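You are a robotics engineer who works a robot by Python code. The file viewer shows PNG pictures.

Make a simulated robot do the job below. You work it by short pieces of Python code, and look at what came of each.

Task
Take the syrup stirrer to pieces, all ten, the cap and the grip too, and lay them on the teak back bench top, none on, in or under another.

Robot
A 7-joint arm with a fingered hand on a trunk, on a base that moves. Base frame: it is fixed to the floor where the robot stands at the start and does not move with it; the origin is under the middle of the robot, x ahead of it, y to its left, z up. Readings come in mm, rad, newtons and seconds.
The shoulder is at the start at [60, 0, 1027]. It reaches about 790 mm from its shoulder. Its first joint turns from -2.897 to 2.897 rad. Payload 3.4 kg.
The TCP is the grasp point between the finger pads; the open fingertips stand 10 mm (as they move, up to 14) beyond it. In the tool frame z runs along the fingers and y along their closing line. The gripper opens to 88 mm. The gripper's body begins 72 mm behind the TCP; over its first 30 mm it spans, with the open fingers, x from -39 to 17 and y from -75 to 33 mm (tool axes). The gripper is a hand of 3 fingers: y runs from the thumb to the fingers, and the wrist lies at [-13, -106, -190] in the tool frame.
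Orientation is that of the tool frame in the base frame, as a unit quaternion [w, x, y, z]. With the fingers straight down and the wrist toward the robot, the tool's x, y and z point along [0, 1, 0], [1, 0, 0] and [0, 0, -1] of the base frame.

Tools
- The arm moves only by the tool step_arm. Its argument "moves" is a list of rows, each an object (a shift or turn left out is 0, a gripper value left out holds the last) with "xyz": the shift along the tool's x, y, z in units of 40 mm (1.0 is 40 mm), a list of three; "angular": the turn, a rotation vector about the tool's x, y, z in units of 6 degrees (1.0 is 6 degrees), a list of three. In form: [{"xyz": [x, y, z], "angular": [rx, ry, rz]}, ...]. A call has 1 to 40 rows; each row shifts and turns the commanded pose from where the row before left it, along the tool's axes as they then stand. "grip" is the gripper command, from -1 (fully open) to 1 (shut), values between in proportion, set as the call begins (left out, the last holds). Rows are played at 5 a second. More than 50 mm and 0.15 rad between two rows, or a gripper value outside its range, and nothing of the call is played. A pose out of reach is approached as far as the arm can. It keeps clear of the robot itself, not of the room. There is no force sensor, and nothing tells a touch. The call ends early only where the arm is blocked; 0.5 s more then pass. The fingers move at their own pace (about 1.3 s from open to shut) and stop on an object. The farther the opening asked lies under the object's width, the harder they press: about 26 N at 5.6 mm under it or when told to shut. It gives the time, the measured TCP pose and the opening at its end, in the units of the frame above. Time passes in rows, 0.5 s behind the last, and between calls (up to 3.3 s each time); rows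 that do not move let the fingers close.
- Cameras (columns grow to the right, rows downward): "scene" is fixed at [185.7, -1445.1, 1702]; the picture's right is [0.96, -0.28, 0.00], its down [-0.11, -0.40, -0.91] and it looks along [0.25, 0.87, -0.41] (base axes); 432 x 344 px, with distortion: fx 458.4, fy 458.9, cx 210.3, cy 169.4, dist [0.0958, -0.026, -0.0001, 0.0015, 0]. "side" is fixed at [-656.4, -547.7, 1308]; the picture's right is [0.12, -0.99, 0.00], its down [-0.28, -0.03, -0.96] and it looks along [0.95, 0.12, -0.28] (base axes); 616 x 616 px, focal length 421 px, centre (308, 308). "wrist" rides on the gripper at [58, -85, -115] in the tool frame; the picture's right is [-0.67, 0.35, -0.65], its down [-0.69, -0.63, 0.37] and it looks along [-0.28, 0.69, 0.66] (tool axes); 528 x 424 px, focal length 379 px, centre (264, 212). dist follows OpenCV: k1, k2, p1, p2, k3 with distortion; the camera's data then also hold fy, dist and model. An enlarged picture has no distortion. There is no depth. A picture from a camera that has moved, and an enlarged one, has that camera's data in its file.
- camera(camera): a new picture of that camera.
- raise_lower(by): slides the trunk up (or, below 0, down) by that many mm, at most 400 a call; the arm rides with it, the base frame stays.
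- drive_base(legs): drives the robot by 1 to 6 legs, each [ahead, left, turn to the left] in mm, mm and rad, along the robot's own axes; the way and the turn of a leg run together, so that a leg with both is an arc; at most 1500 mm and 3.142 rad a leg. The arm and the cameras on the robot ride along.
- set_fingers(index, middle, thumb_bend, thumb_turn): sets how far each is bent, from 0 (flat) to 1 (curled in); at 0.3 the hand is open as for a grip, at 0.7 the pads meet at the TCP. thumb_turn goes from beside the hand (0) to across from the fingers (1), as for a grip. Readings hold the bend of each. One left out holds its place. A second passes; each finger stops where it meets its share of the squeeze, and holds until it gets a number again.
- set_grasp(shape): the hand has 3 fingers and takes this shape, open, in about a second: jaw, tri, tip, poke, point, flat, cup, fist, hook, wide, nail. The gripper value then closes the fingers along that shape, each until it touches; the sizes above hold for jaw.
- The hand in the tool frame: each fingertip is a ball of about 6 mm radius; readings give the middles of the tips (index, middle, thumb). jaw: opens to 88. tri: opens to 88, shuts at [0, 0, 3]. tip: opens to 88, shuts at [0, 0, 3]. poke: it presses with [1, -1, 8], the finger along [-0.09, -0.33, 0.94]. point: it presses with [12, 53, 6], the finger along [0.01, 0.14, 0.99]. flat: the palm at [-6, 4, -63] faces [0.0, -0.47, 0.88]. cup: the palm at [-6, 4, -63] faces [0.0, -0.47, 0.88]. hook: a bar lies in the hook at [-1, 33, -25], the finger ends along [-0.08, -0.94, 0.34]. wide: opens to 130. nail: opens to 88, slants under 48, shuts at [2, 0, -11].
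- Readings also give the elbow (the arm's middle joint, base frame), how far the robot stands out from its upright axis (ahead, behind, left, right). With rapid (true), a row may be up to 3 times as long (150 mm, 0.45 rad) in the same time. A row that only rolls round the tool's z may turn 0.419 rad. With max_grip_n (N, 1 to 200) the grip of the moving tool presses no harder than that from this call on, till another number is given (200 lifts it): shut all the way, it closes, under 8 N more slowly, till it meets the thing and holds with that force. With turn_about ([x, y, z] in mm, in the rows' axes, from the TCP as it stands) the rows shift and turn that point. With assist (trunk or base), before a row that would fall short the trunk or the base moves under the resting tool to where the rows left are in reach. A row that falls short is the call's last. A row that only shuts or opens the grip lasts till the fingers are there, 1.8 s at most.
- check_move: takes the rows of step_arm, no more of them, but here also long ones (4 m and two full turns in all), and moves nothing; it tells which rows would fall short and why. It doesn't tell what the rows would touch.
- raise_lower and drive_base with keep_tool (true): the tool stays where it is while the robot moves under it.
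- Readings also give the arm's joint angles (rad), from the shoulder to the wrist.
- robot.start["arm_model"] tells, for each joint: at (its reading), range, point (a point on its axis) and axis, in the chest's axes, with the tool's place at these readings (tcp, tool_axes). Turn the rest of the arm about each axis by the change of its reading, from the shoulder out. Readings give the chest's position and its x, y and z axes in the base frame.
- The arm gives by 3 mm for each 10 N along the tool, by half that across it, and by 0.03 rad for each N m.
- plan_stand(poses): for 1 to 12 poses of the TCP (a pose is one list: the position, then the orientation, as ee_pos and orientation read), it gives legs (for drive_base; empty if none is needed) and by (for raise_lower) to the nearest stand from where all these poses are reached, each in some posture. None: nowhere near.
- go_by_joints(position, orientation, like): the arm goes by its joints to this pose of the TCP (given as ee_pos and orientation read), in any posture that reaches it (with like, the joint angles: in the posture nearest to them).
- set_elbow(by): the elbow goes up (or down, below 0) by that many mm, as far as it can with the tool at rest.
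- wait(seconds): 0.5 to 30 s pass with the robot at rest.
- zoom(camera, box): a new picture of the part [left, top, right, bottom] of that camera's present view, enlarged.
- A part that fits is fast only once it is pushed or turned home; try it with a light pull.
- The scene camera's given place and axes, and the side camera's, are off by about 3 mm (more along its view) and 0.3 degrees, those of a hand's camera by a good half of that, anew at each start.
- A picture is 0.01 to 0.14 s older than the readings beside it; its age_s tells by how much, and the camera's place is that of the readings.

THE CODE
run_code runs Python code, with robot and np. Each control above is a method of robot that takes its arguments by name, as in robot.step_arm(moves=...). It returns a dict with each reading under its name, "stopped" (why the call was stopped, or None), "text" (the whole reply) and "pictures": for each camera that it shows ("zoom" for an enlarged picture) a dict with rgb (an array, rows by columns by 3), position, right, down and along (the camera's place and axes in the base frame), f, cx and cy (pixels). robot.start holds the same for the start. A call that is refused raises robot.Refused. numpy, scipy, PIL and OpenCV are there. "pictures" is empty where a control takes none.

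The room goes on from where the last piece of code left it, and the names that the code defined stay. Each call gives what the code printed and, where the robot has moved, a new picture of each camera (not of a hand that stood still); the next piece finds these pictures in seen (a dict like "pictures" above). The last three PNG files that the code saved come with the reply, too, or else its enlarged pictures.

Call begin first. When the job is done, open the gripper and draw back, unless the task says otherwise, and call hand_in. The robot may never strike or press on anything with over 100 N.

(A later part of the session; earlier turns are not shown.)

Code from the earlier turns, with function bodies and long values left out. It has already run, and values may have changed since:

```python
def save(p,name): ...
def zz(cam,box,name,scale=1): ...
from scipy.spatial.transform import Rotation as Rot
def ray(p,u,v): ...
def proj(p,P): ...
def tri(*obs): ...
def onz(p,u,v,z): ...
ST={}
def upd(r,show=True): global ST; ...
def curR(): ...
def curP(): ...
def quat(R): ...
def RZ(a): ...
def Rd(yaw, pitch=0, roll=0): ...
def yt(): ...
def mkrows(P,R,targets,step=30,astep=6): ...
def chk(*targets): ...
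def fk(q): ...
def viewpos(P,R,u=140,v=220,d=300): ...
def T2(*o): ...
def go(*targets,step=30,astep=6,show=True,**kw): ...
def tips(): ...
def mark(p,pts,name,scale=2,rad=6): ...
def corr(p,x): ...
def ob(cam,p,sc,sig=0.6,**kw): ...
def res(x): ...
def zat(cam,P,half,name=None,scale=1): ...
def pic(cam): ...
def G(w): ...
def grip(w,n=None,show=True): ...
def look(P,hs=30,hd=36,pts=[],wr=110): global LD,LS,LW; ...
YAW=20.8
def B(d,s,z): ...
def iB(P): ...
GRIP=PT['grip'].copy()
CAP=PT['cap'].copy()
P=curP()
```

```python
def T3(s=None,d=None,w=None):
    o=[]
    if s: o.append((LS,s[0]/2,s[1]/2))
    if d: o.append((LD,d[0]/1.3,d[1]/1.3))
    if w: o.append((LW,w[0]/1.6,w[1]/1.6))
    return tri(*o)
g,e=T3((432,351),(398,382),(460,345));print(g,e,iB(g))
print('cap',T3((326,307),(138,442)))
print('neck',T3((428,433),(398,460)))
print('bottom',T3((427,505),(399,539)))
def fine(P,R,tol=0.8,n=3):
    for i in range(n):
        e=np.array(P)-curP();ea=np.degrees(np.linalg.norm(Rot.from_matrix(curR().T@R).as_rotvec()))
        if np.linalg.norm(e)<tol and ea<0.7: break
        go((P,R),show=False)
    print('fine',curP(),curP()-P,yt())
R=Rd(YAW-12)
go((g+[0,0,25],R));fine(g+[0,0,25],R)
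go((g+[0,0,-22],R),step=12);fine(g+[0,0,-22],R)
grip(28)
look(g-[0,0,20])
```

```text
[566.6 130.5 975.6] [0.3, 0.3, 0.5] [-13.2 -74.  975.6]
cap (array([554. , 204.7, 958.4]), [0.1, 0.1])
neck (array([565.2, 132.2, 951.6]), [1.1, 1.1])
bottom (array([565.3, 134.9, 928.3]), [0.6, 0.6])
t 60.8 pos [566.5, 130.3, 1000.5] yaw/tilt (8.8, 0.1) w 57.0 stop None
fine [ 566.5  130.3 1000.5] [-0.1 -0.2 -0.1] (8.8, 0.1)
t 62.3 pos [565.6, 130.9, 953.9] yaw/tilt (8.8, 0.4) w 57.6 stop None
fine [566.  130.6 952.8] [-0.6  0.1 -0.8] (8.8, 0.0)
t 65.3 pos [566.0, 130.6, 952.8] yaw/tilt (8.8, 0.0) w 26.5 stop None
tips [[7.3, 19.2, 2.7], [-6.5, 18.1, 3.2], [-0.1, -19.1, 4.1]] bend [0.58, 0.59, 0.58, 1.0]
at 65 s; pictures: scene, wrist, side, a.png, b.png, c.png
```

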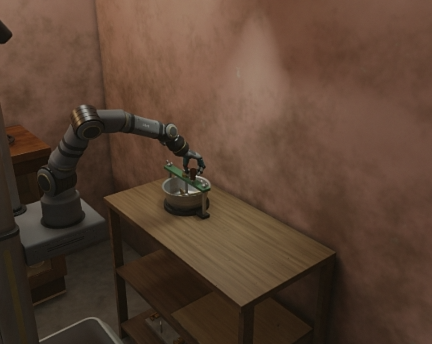

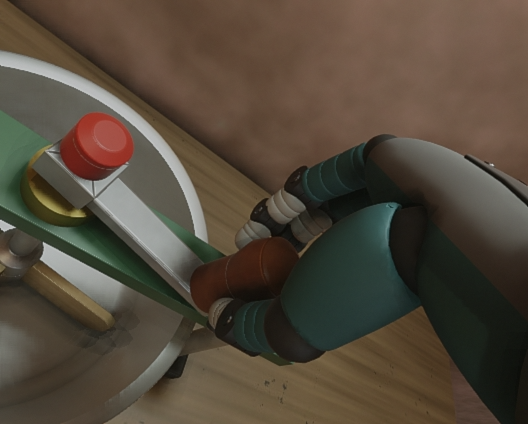

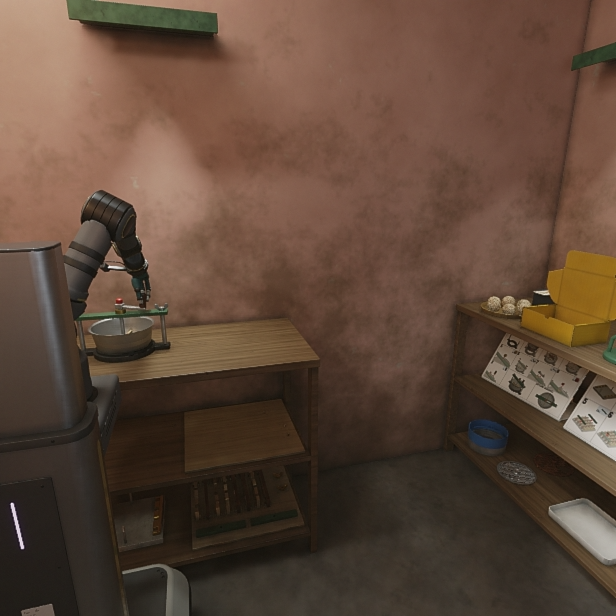

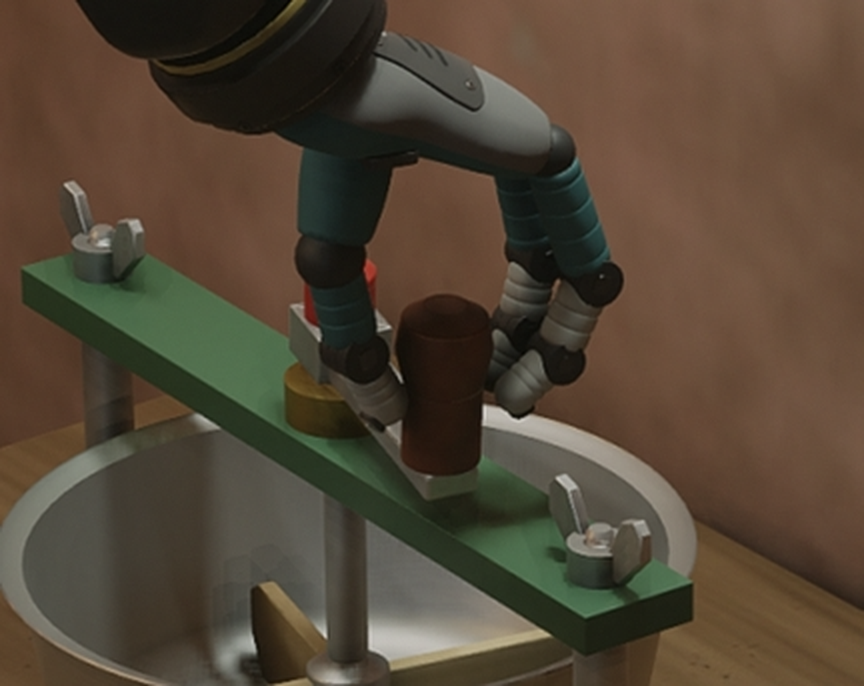

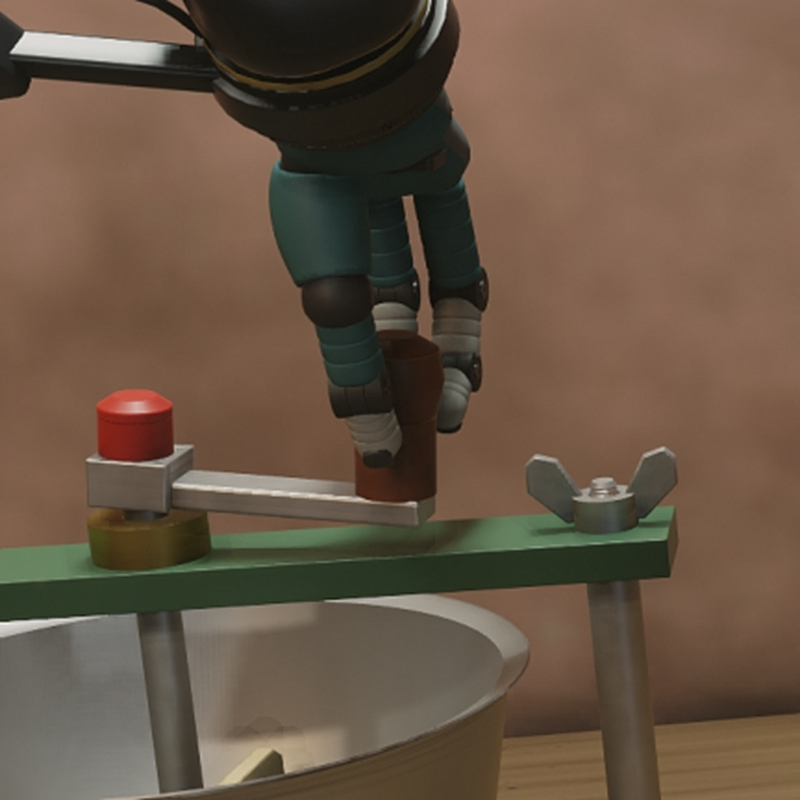

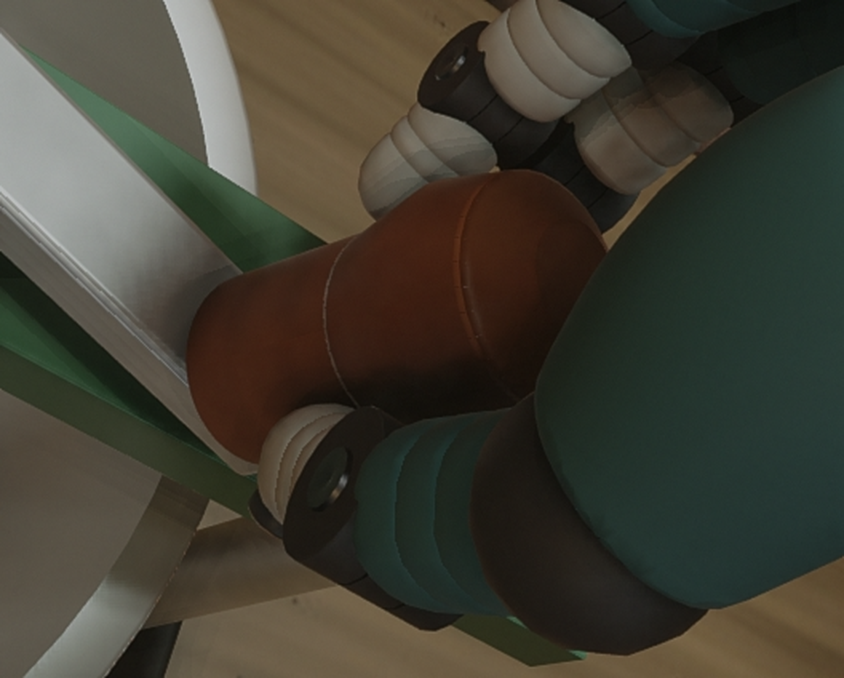

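```python
go((curP()+[-0.5,1.5,0],None))
grip(0,15)
P=curP()
go((P+[0,0,8],None),step=2);print(ST['fingertips'])
go((curP()+[0,0,6],None),step=2);print(ST['fingertips'])
look(g-[0,0,20],hs=36,hd=45)
```

```text
t 65.9 pos [566.8, 132.1, 952.6] yaw/tilt (8.8, 0.0) w 26.6 stop None
t 67.4 pos [566.6, 132.5, 952.6] yaw/tilt (8.9, 0.1) w 13.7 stop None
tips [[7.3, 13.2, 2.9], [-7.8, 14.3, 4.2], [1.0, -14.1, 3.0]] bend [0.63, 0.63, 0.65, 1.0]
t 68.8 pos [565.3, 131.5, 960.0] yaw/tilt (8.8, 0.0) w 13.7 stop None
[[8.4, 12.5, 4.3], [-6.7, 13.5, 3.0], [0.9, -12.8, 2.2]]
t 69.9 pos [565.9, 132.6, 966.1] yaw/tilt (8.9, 0.0) w 13.6 stop None
[[8.4, 12.5, 4.3], [-6.7, 13.5, 3.0], [0.9, -12.8, 2.2]]
at 70 s; pictures: scene, wrist, side, a.png, b.png, c.png
```

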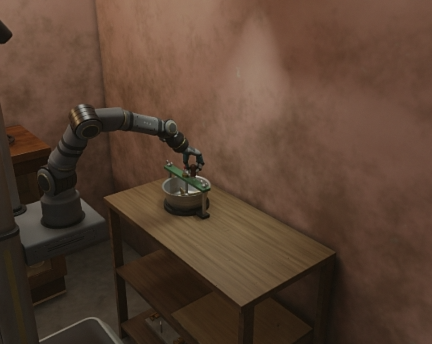

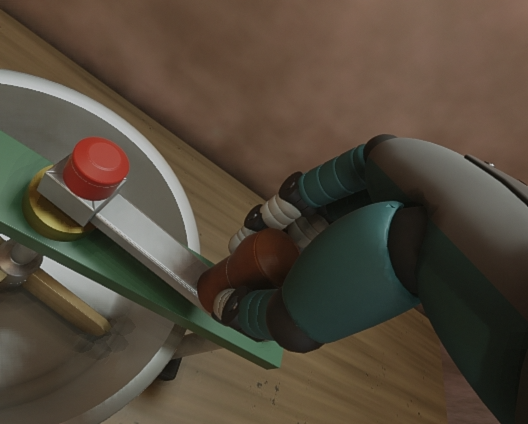

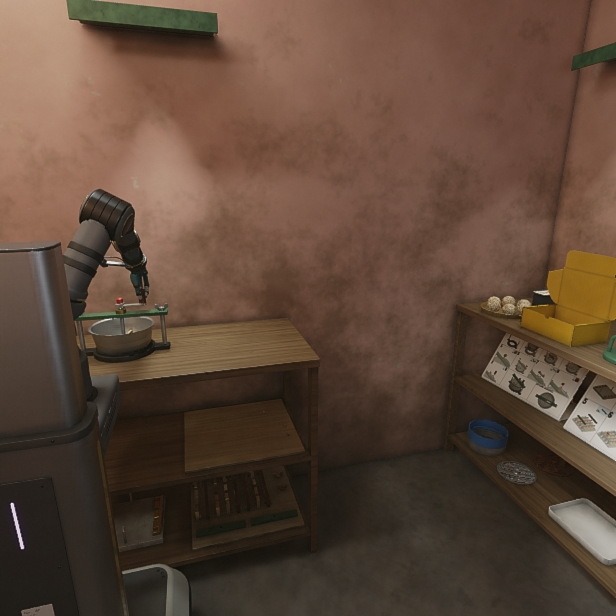

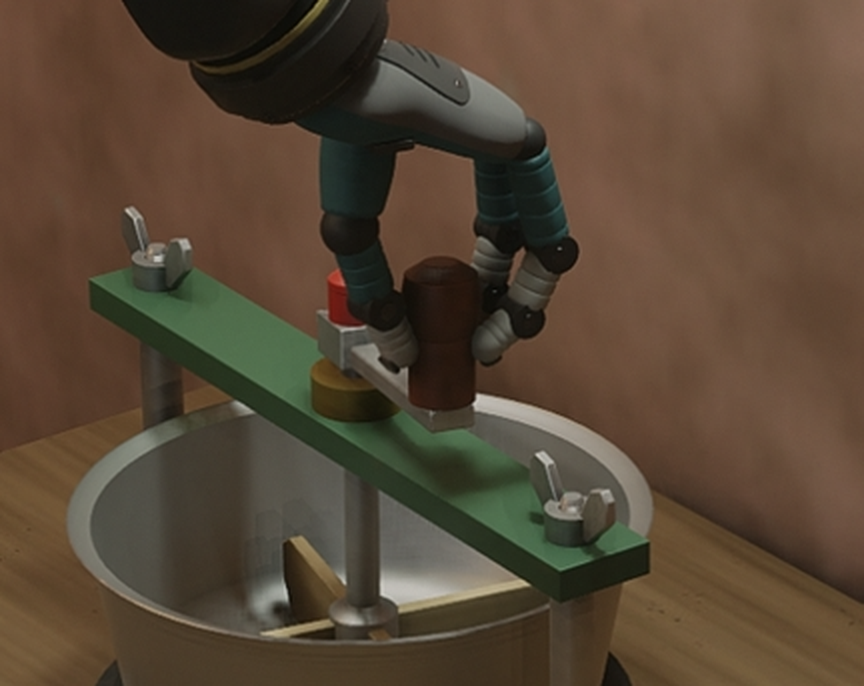

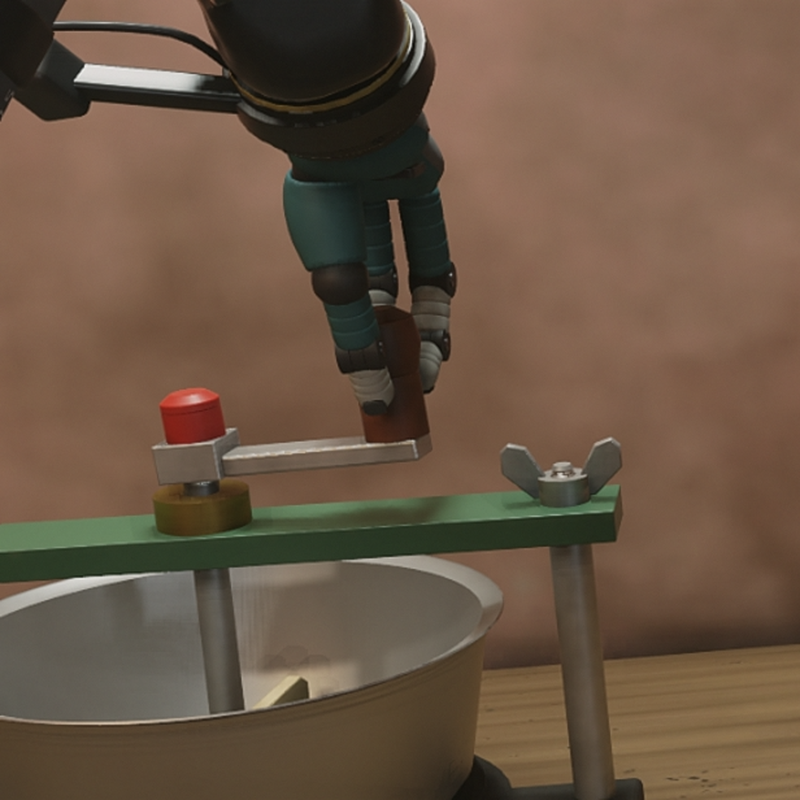

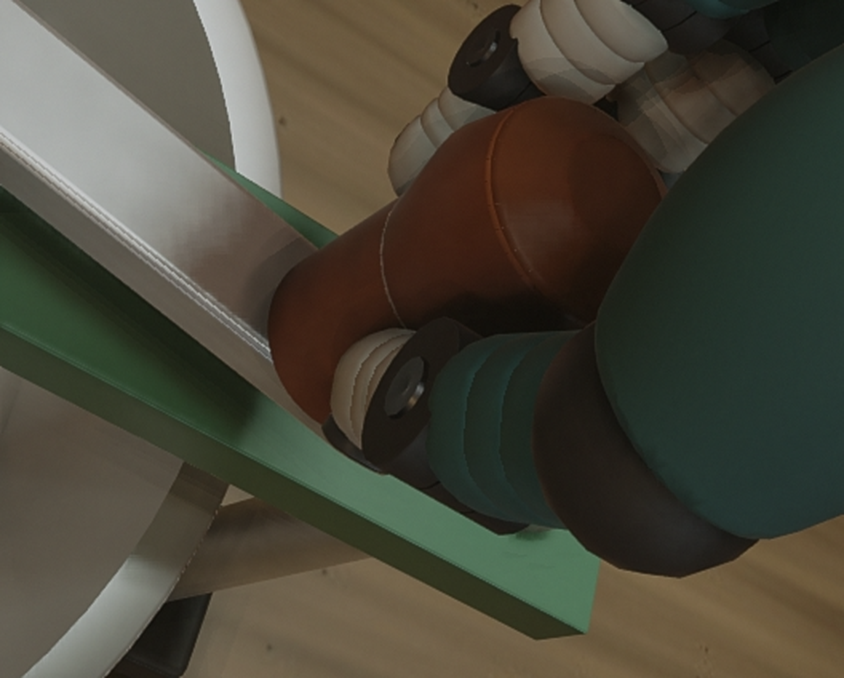

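```python
p=zat('side',B(0,-35,940),22);mark(p,[],'a.png',1.6)
p=zat('wrist',B(0,0,935),70);mark(p,[],'b.png',1.8)
p=zat('scene',B(0,-35,940),18);mark(p,[],'c.png',2)
```

```text
at 70 s; pictures: a.png, b.png, c.png
```

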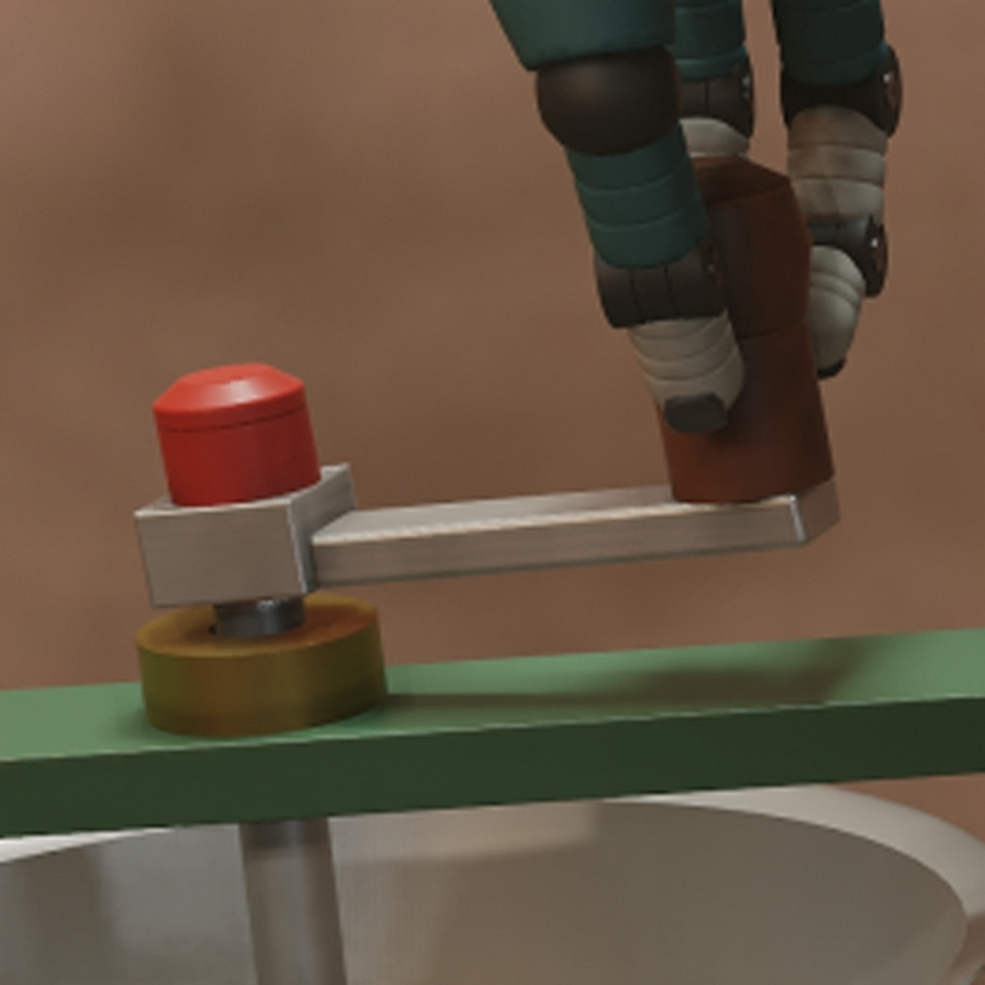

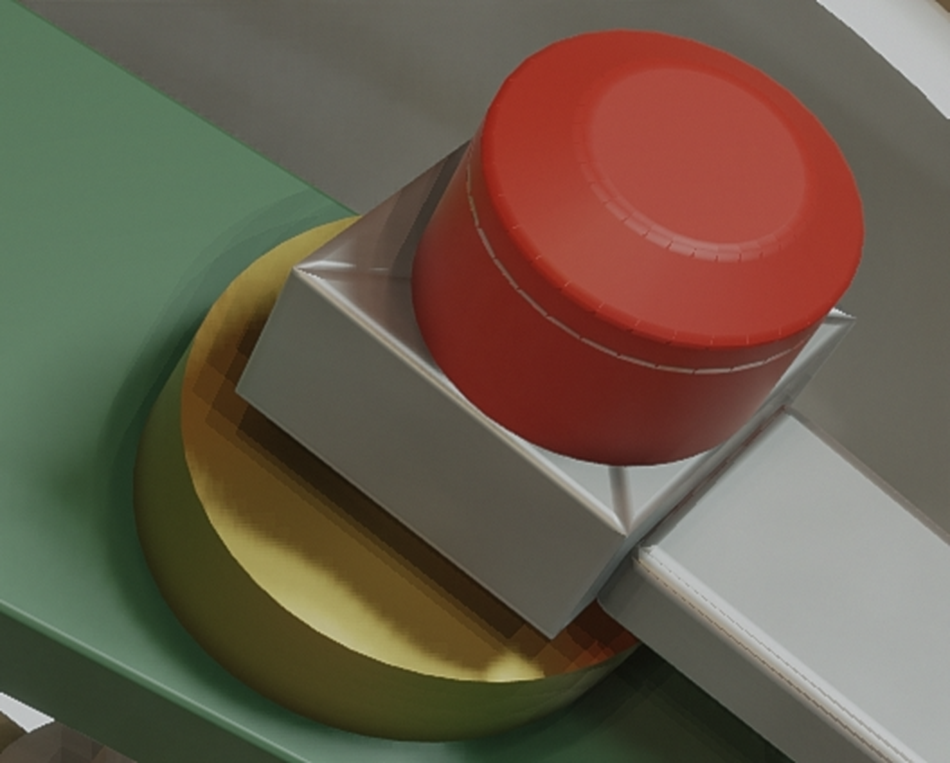

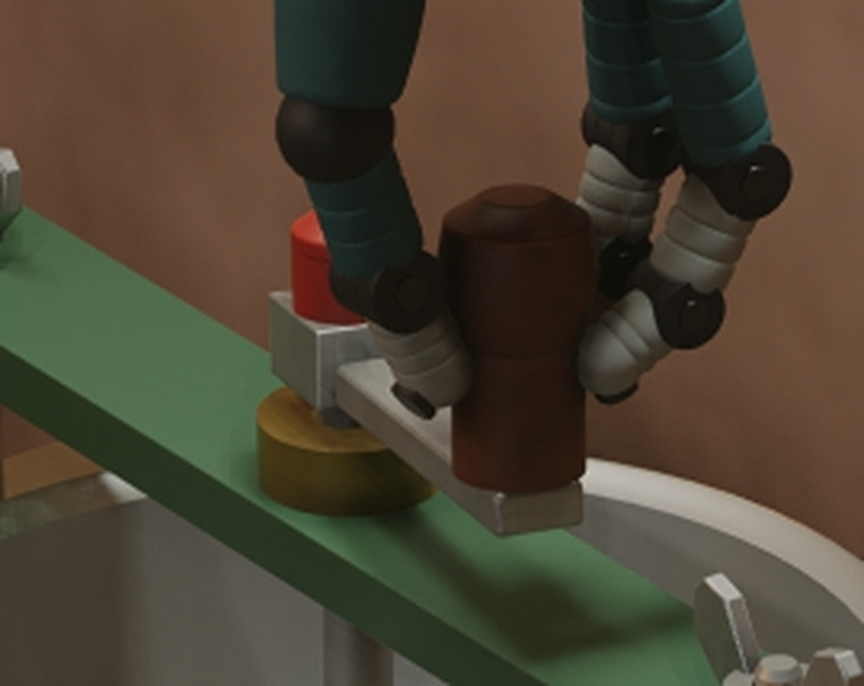

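```python
def rows(*rr,**kw):
    mv=[{'xyz':(np.array(r[:3])/40).tolist(),'angular':(np.array(r[3:6] if len(r)>3 else [0,0,0])/6).tolist()} for r in rr]
    r=upd(robot.step_arm(moves=mv,**kw))
    if r['stopped'] or 'out of reach' in r['text']: print('!!',r['text'])
    return r
rows((0,0,1.5),(0,0,1.5))
cyc=[(1.5,0,0,0,0,5),(0,0,0,0,2,5),(-1.5,0,0,0,0,-5),(-1.5,0,0,0,-2,-5),(0,0,0,0,-2,-5),(0,0,0,0,0,-5),(1.5,0,0,0,0,5),(0,0,0,0,2,5)]
rows(*(cyc*3))
print(ST['fingertips'])
p=zat('side',B(0,-35,940),22);mark(p,[],'a.png',1.6)
p=zat('wrist',curP()-[0,0,10],90);mark(p,[],'b.png',1.8)
```

```text
t 70.8 pos [566.0, 131.9, 963.2] yaw/tilt (8.9, 0.0) w 13.3 stop None
t 76.1 pos [563.8, 131.8, 961.9] yaw/tilt (8.9, 0.5) w 12.0 stop None
[[7.5, 12.6, 2.9], [-7.1, 13.1, 3.0], [0.1, -12.9, 3.5]]
at 76 s; pictures: scene, wrist, side, a.png, b.png
```

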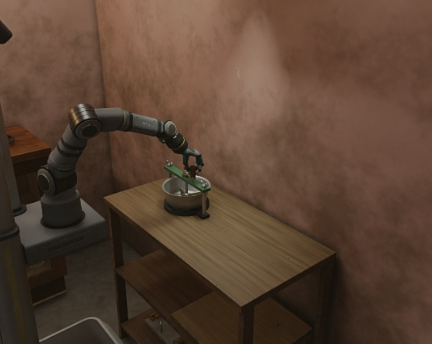

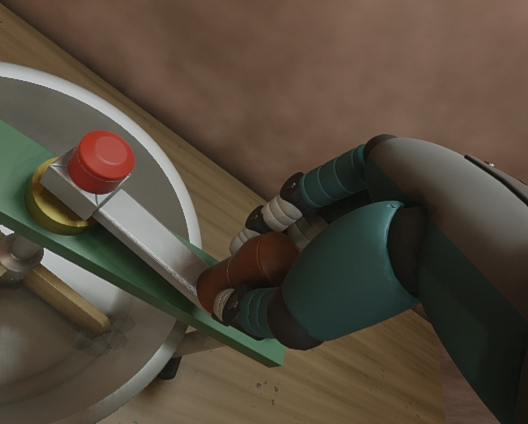

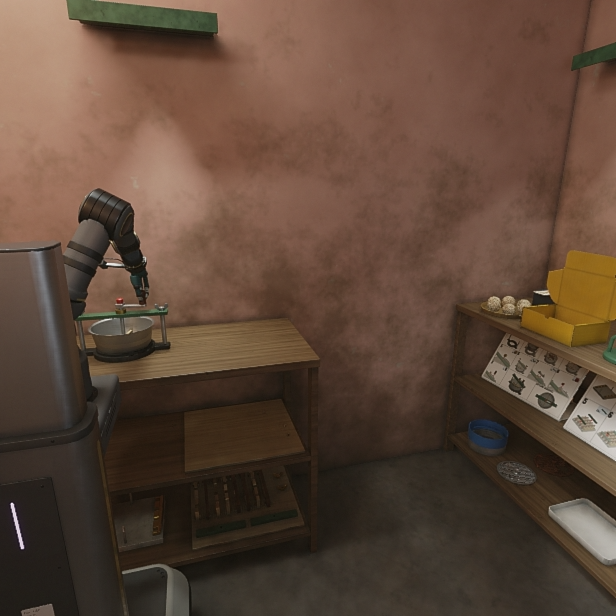

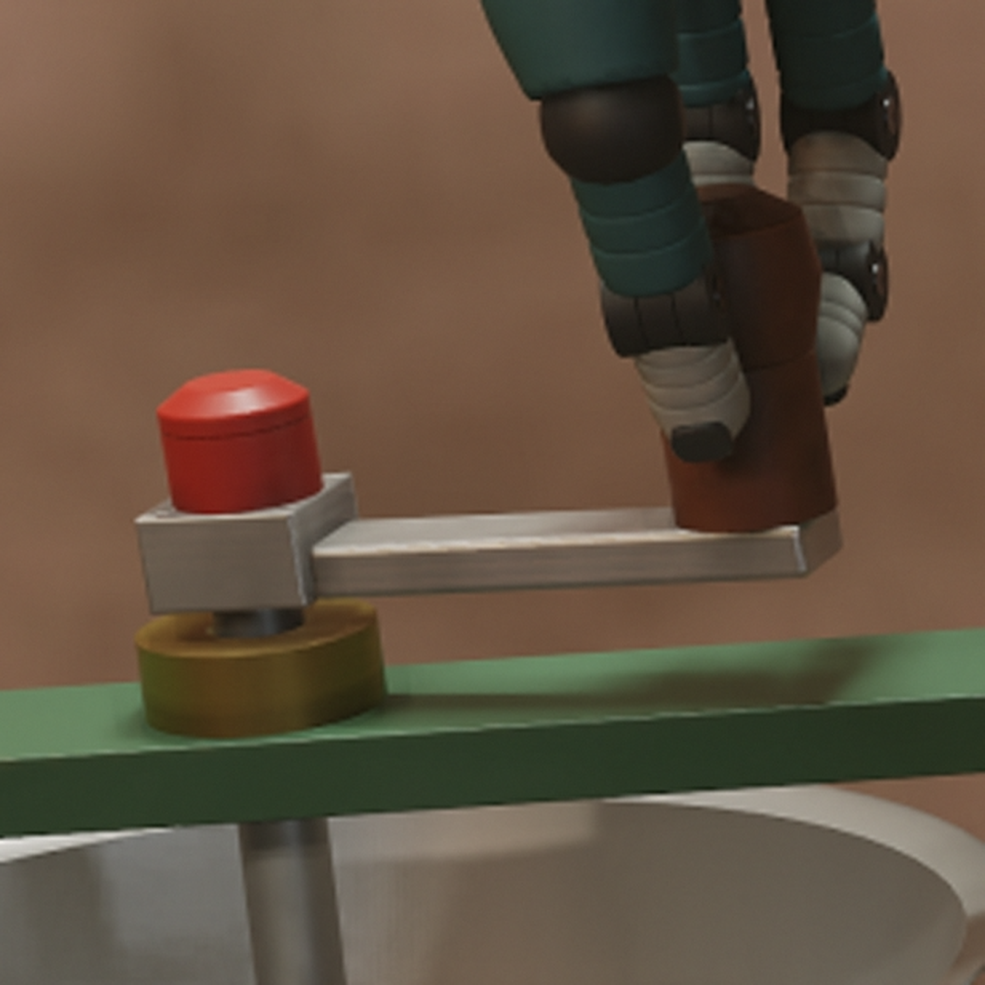

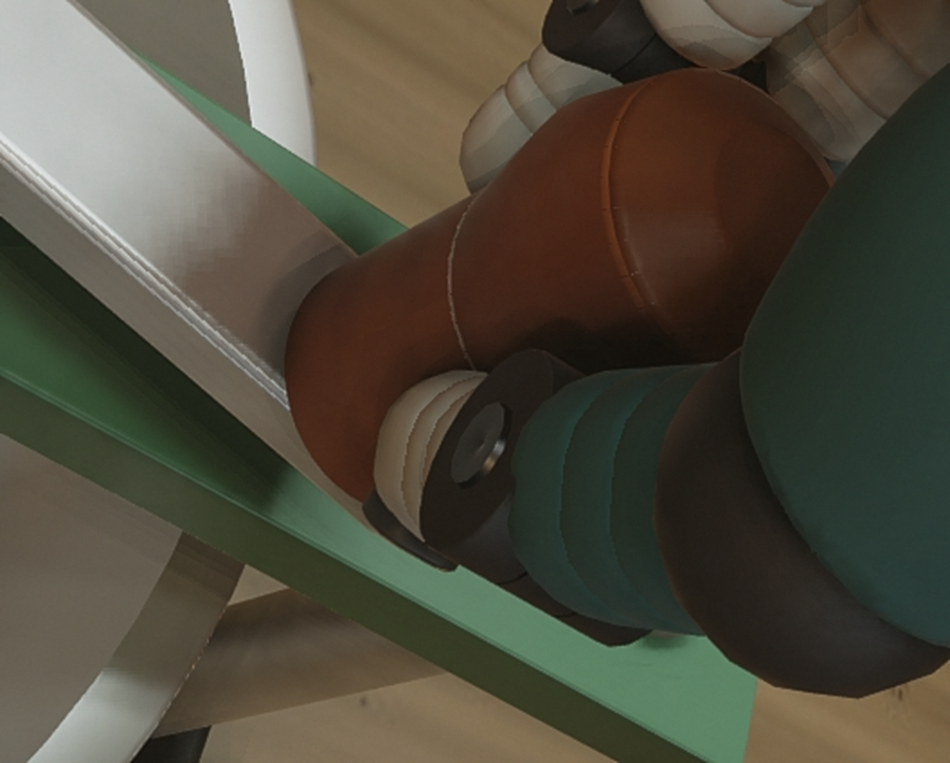

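```python
rows((0,0,2),(0,0,2),(0,0,2),(0,0,2))
grip(30);grip(50)
go((curP()+[0,0,50],None),step=15)
R=Rd(YAW-12)
go((CAP+[0,0,48],R))
look(CAP-[0,0,10],hs=26,hd=30,wr=70)
```

```text
t 77.4 pos [564.7, 132.3, 954.1] yaw/tilt (8.9, 0.5) w 11.9 stop None
t 78.8 pos [564.8, 132.2, 954.3] yaw/tilt (8.9, 0.5) w 26.4 stop None
tips [[8.4, 21.7, 4.1], [-7.6, 21.2, 3.8], [-1.2, -22.4, 2.8]] bend [0.56, 0.56, 0.58, 1.0]
t 79.8 pos [564.8, 132.2, 954.2] yaw/tilt (8.9, 0.5) w 51.3 stop None
tips [[7.8, 30.0, 3.7], [-6.9, 30.8, 3.5], [0.3, -30.5, 2.8]] bend [0.47, 0.47, 0.45, 1.0]
t 81.1 pos [563.1, 133.1, 1005.4] yaw/tilt (8.9, 0.5) w 51.4 stop None
t 82.3 pos [554.3, 204.7, 1004.8] yaw/tilt (8.8, 0.1) w 51.4 stop None
at 82 s; pictures: scene, wrist, side, a.png, b.png, c.png
```

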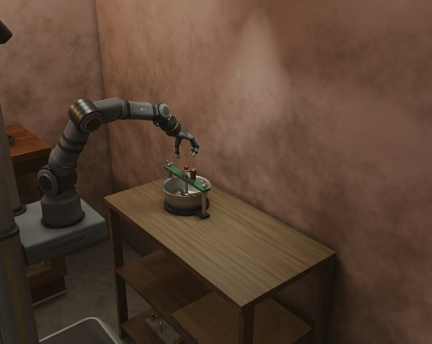

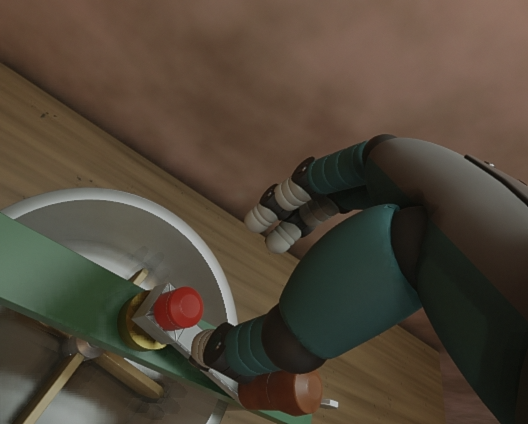

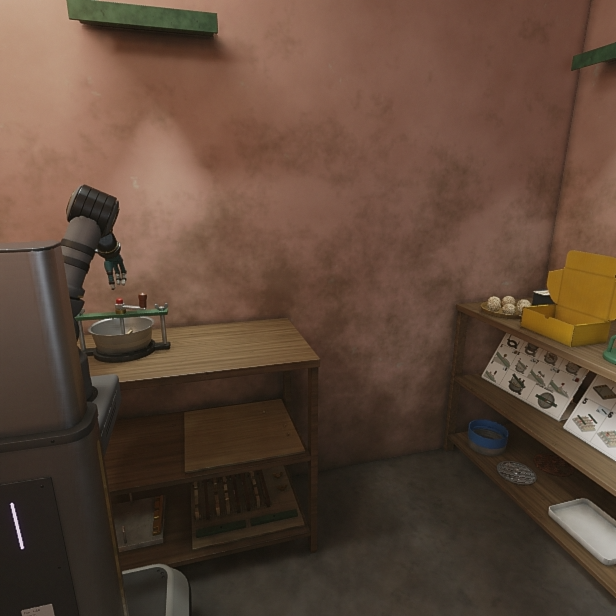

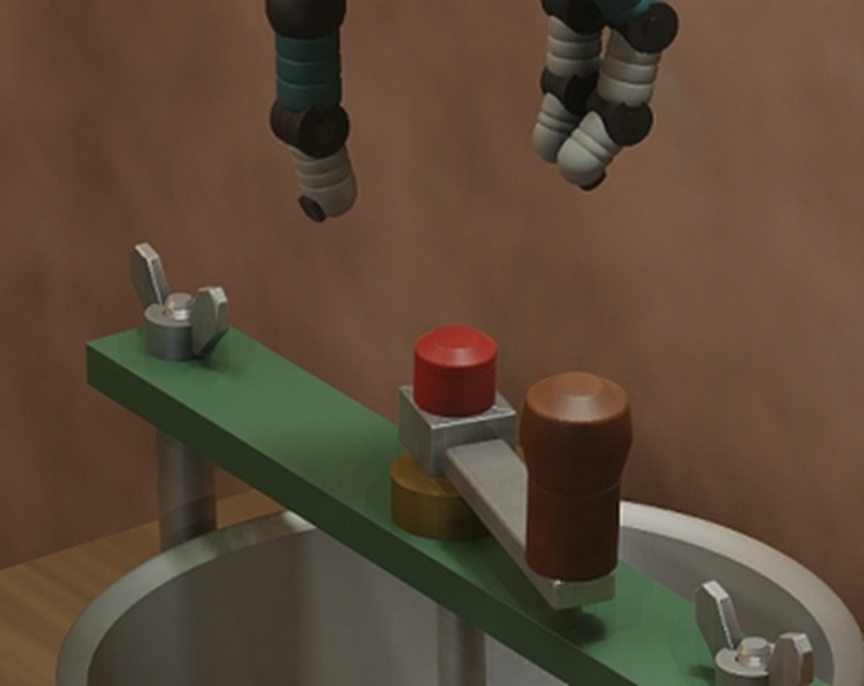

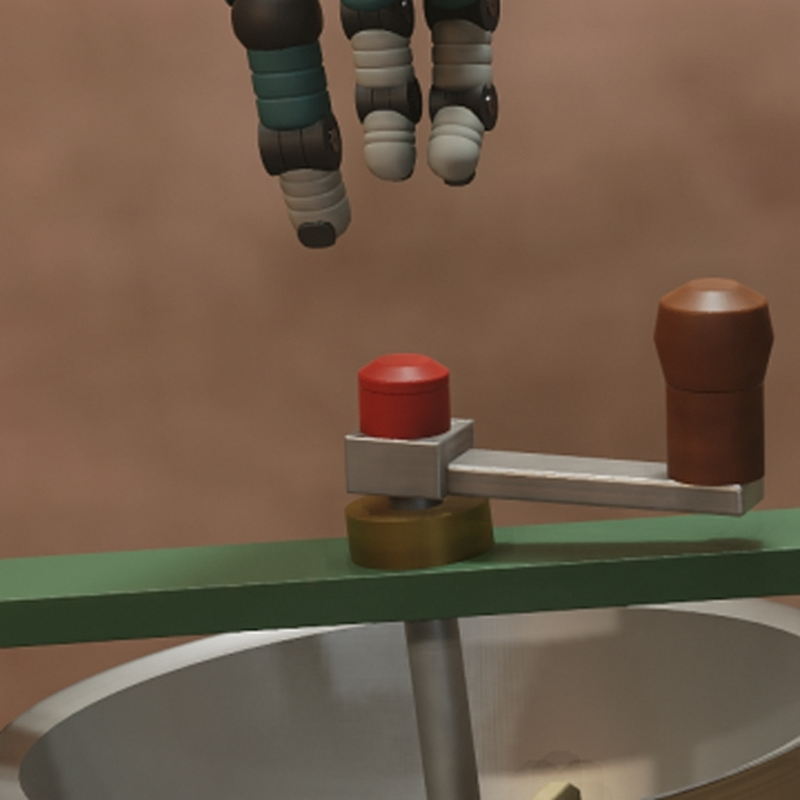

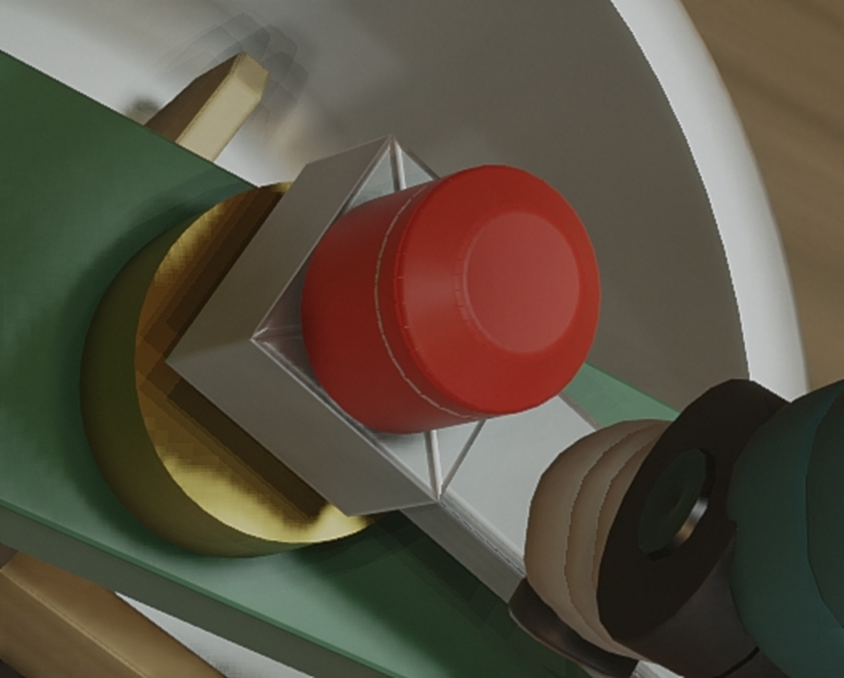

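```python
cp,e=T3((456,336),(404,360),(522,282));print(cp,e)
grip(42)
tg=np.array([cp[0],cp[1],952.5])
go((tg+[0,0,15],R));go((tg,R),step=6);fine(tg,R,0.6)
grip(26);grip(0,15)
for i in range(3):
    rows((0,0,-2),(0,0,-2));print(ST['fingertips'])
look(CAP-[0,0,20],hs=30,hd=36,wr=90)
```

```text
[554.1 203.8 958.1] [0.1, 0.1, 0.1]
t 83.4 pos [554.5, 204.9, 1004.5] yaw/tilt (8.8, 0.1) w 39.9 stop None
tips [[6.3, 27.2, 3.8], [-7.0, 26.3, 2.8], [0.5, -27.3, 2.0]] bend [0.51, 0.52, 0.53, 1.0]
t 84.2 pos [554.0, 203.3, 970.0] yaw/tilt (8.8, 0.2) w 41.5 stop None
t 85.4 pos [555.2, 202.2, 951.9] yaw/tilt (8.8, 0.1) w 41.5 stop None
fine [555.2 203.  954.2] [ 1.1 -0.8  1.7] (8.8, 0.0)
t 88.0 pos [555.1, 202.8, 954.1] yaw/tilt (8.8, 0.0) w 24.8 stop None
tips [[6.4, 19.2, 3.1], [-7.3, 19.8, 2.7], [-0.2, -18.5, 3.0]] bend [0.59, 0.58, 0.59, 1.0]
t 89.4 pos [554.7, 202.6, 954.0] yaw/tilt (8.8, 0.0) w 13.6 stop None
tips [[6.7, 13.5, 2.9], [-7.2, 12.3, 3.5], [-0.2, -12.1, 1.9]] bend [0.63, 0.65, 0.64, 1.0]
t 90.4 pos [553.9, 202.8, 955.0] yaw/tilt (8.8, 0.0) w 12.5 stop None
[[6.9, 13.9, 3.1], [-7.2, 11.1, 2.4], [-0.2, -12.1, 1.9]]
t 91.4 pos [555.0, 202.0, 959.8] yaw/tilt (8.8, 0.0) w 13.1 stop None
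[[6.4, 14.5, 3.1], [-8.2, 11.4, 2.9], [1.8, -12.0, 2.0]]
t 92.4 pos [554.2, 202.4, 965.5] yaw/tilt (8.8, 0.0) w 13.1 stop None
[[6.4, 14.5, 3.1], [-8.2, 11.4, 2.9], [-0.5, -10.9, 2.1]]
at 92 s; pictures: scene, wrist, side, a.png, b.png, c.png
```

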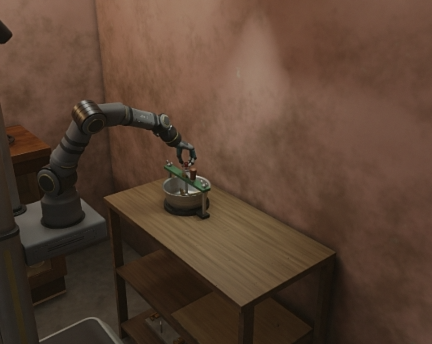

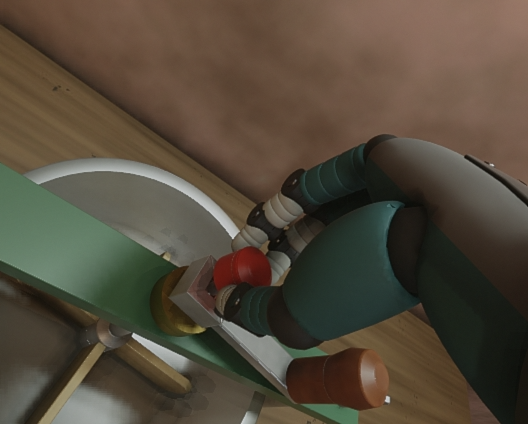

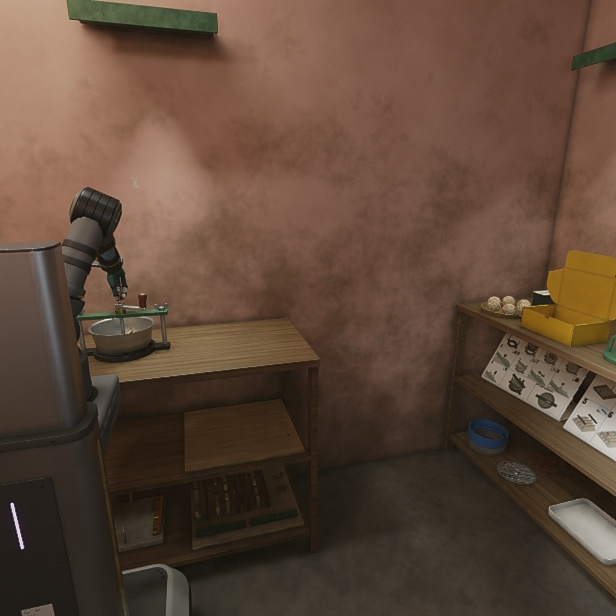

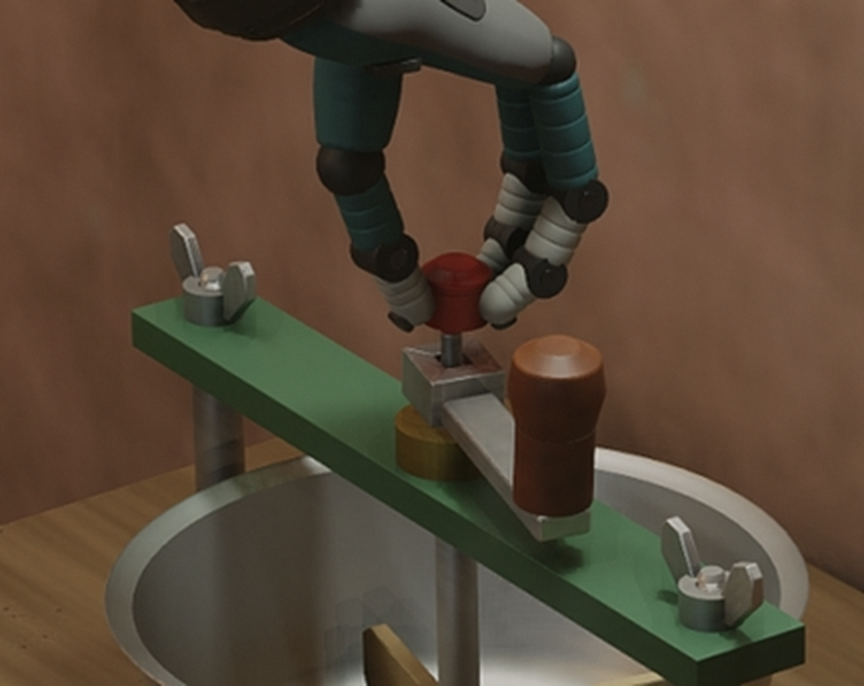

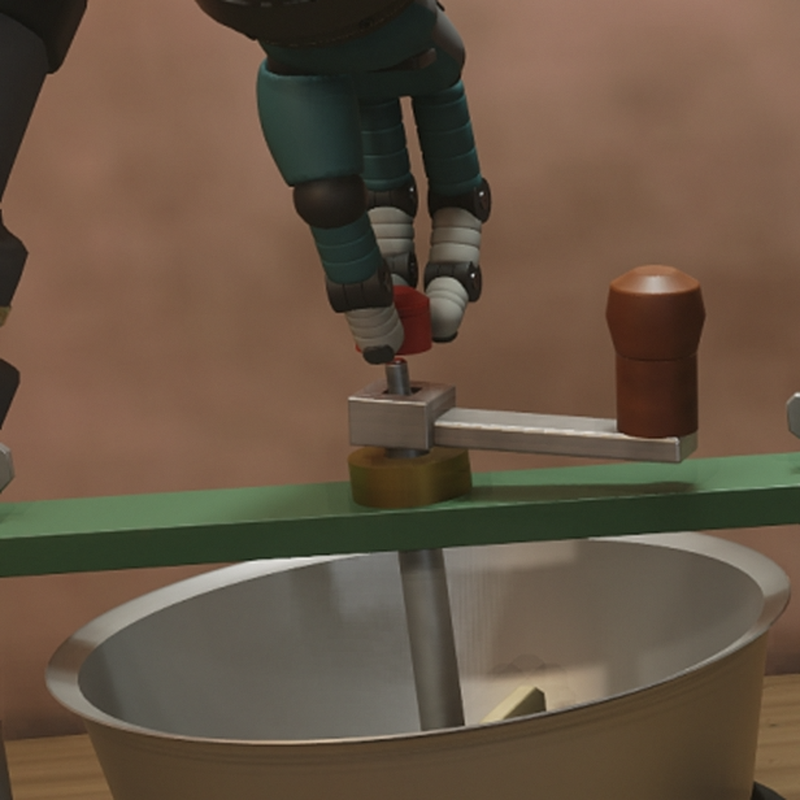

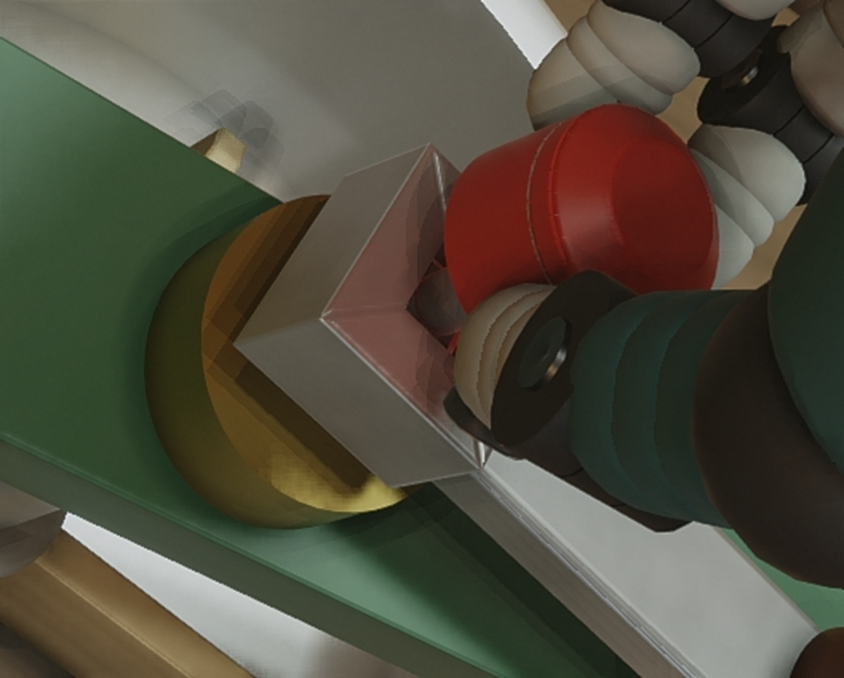

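```python
go((curP()+[0,0,25],None),step=10)
R=Rd(YAW-12)
go((B(-160,-60,990),R),(B(-160,-60,830),R),step=20)
go((B(-160,-60,810),R),step=8)
print(ST['text'])
look(curP()-[0,0,15],hs=26,hd=30,wr=130)
```

```text
t 93.5 pos [553.9, 203.1, 989.8] yaw/tilt (8.8, 0.0) w 12.3 stop None
t 97.7 pos [423.6, 90.6, 829.5] yaw/tilt (9.0, 0.1) w 11.4 stop None
t 98.8 pos [424.7, 91.4, 810.4] yaw/tilt (9.0, 0.2) w 11.4 stop None
time_s: 98.8
ee_pos: [424.7, 91.4, 810.4]
orientation: [0.0, 0.649, 0.76, -0.002]
gripper_width: 11.4
shape: tri
bend: [0.63, 0.66, 0.65, 1.0]
fingertips: [[6.4, 14.5, 3.1], [-6.8, 9.9, 2.8], [0.1, -11.6, 2.2]]
joint angles: [-2.149, -0.278, -2.58, 2.505, -0.042, -0.225, -0.222]
elbow: [170.8, 34.4, 1270.0]
joints allow a turn about the tool's z of: [0.0, -3.84]
trunk travel left (down, up): [-501.0, 89.0]
robot x, y, heading: [23.8, 51.2, 0.388]
stands out: [431.0, 270.0, 268.0, 277.0]
chest position: [20.8, 51.8, 1026.7]
chest axes: [[0.9257, 0.3783, 0.0005], [-0.3783, 0.9257, -0.0003], [-0.0005, 0.0001, 1.0]]
at 99 s; pictures: scene, wrist, side, a.png, b.png, c.png
```

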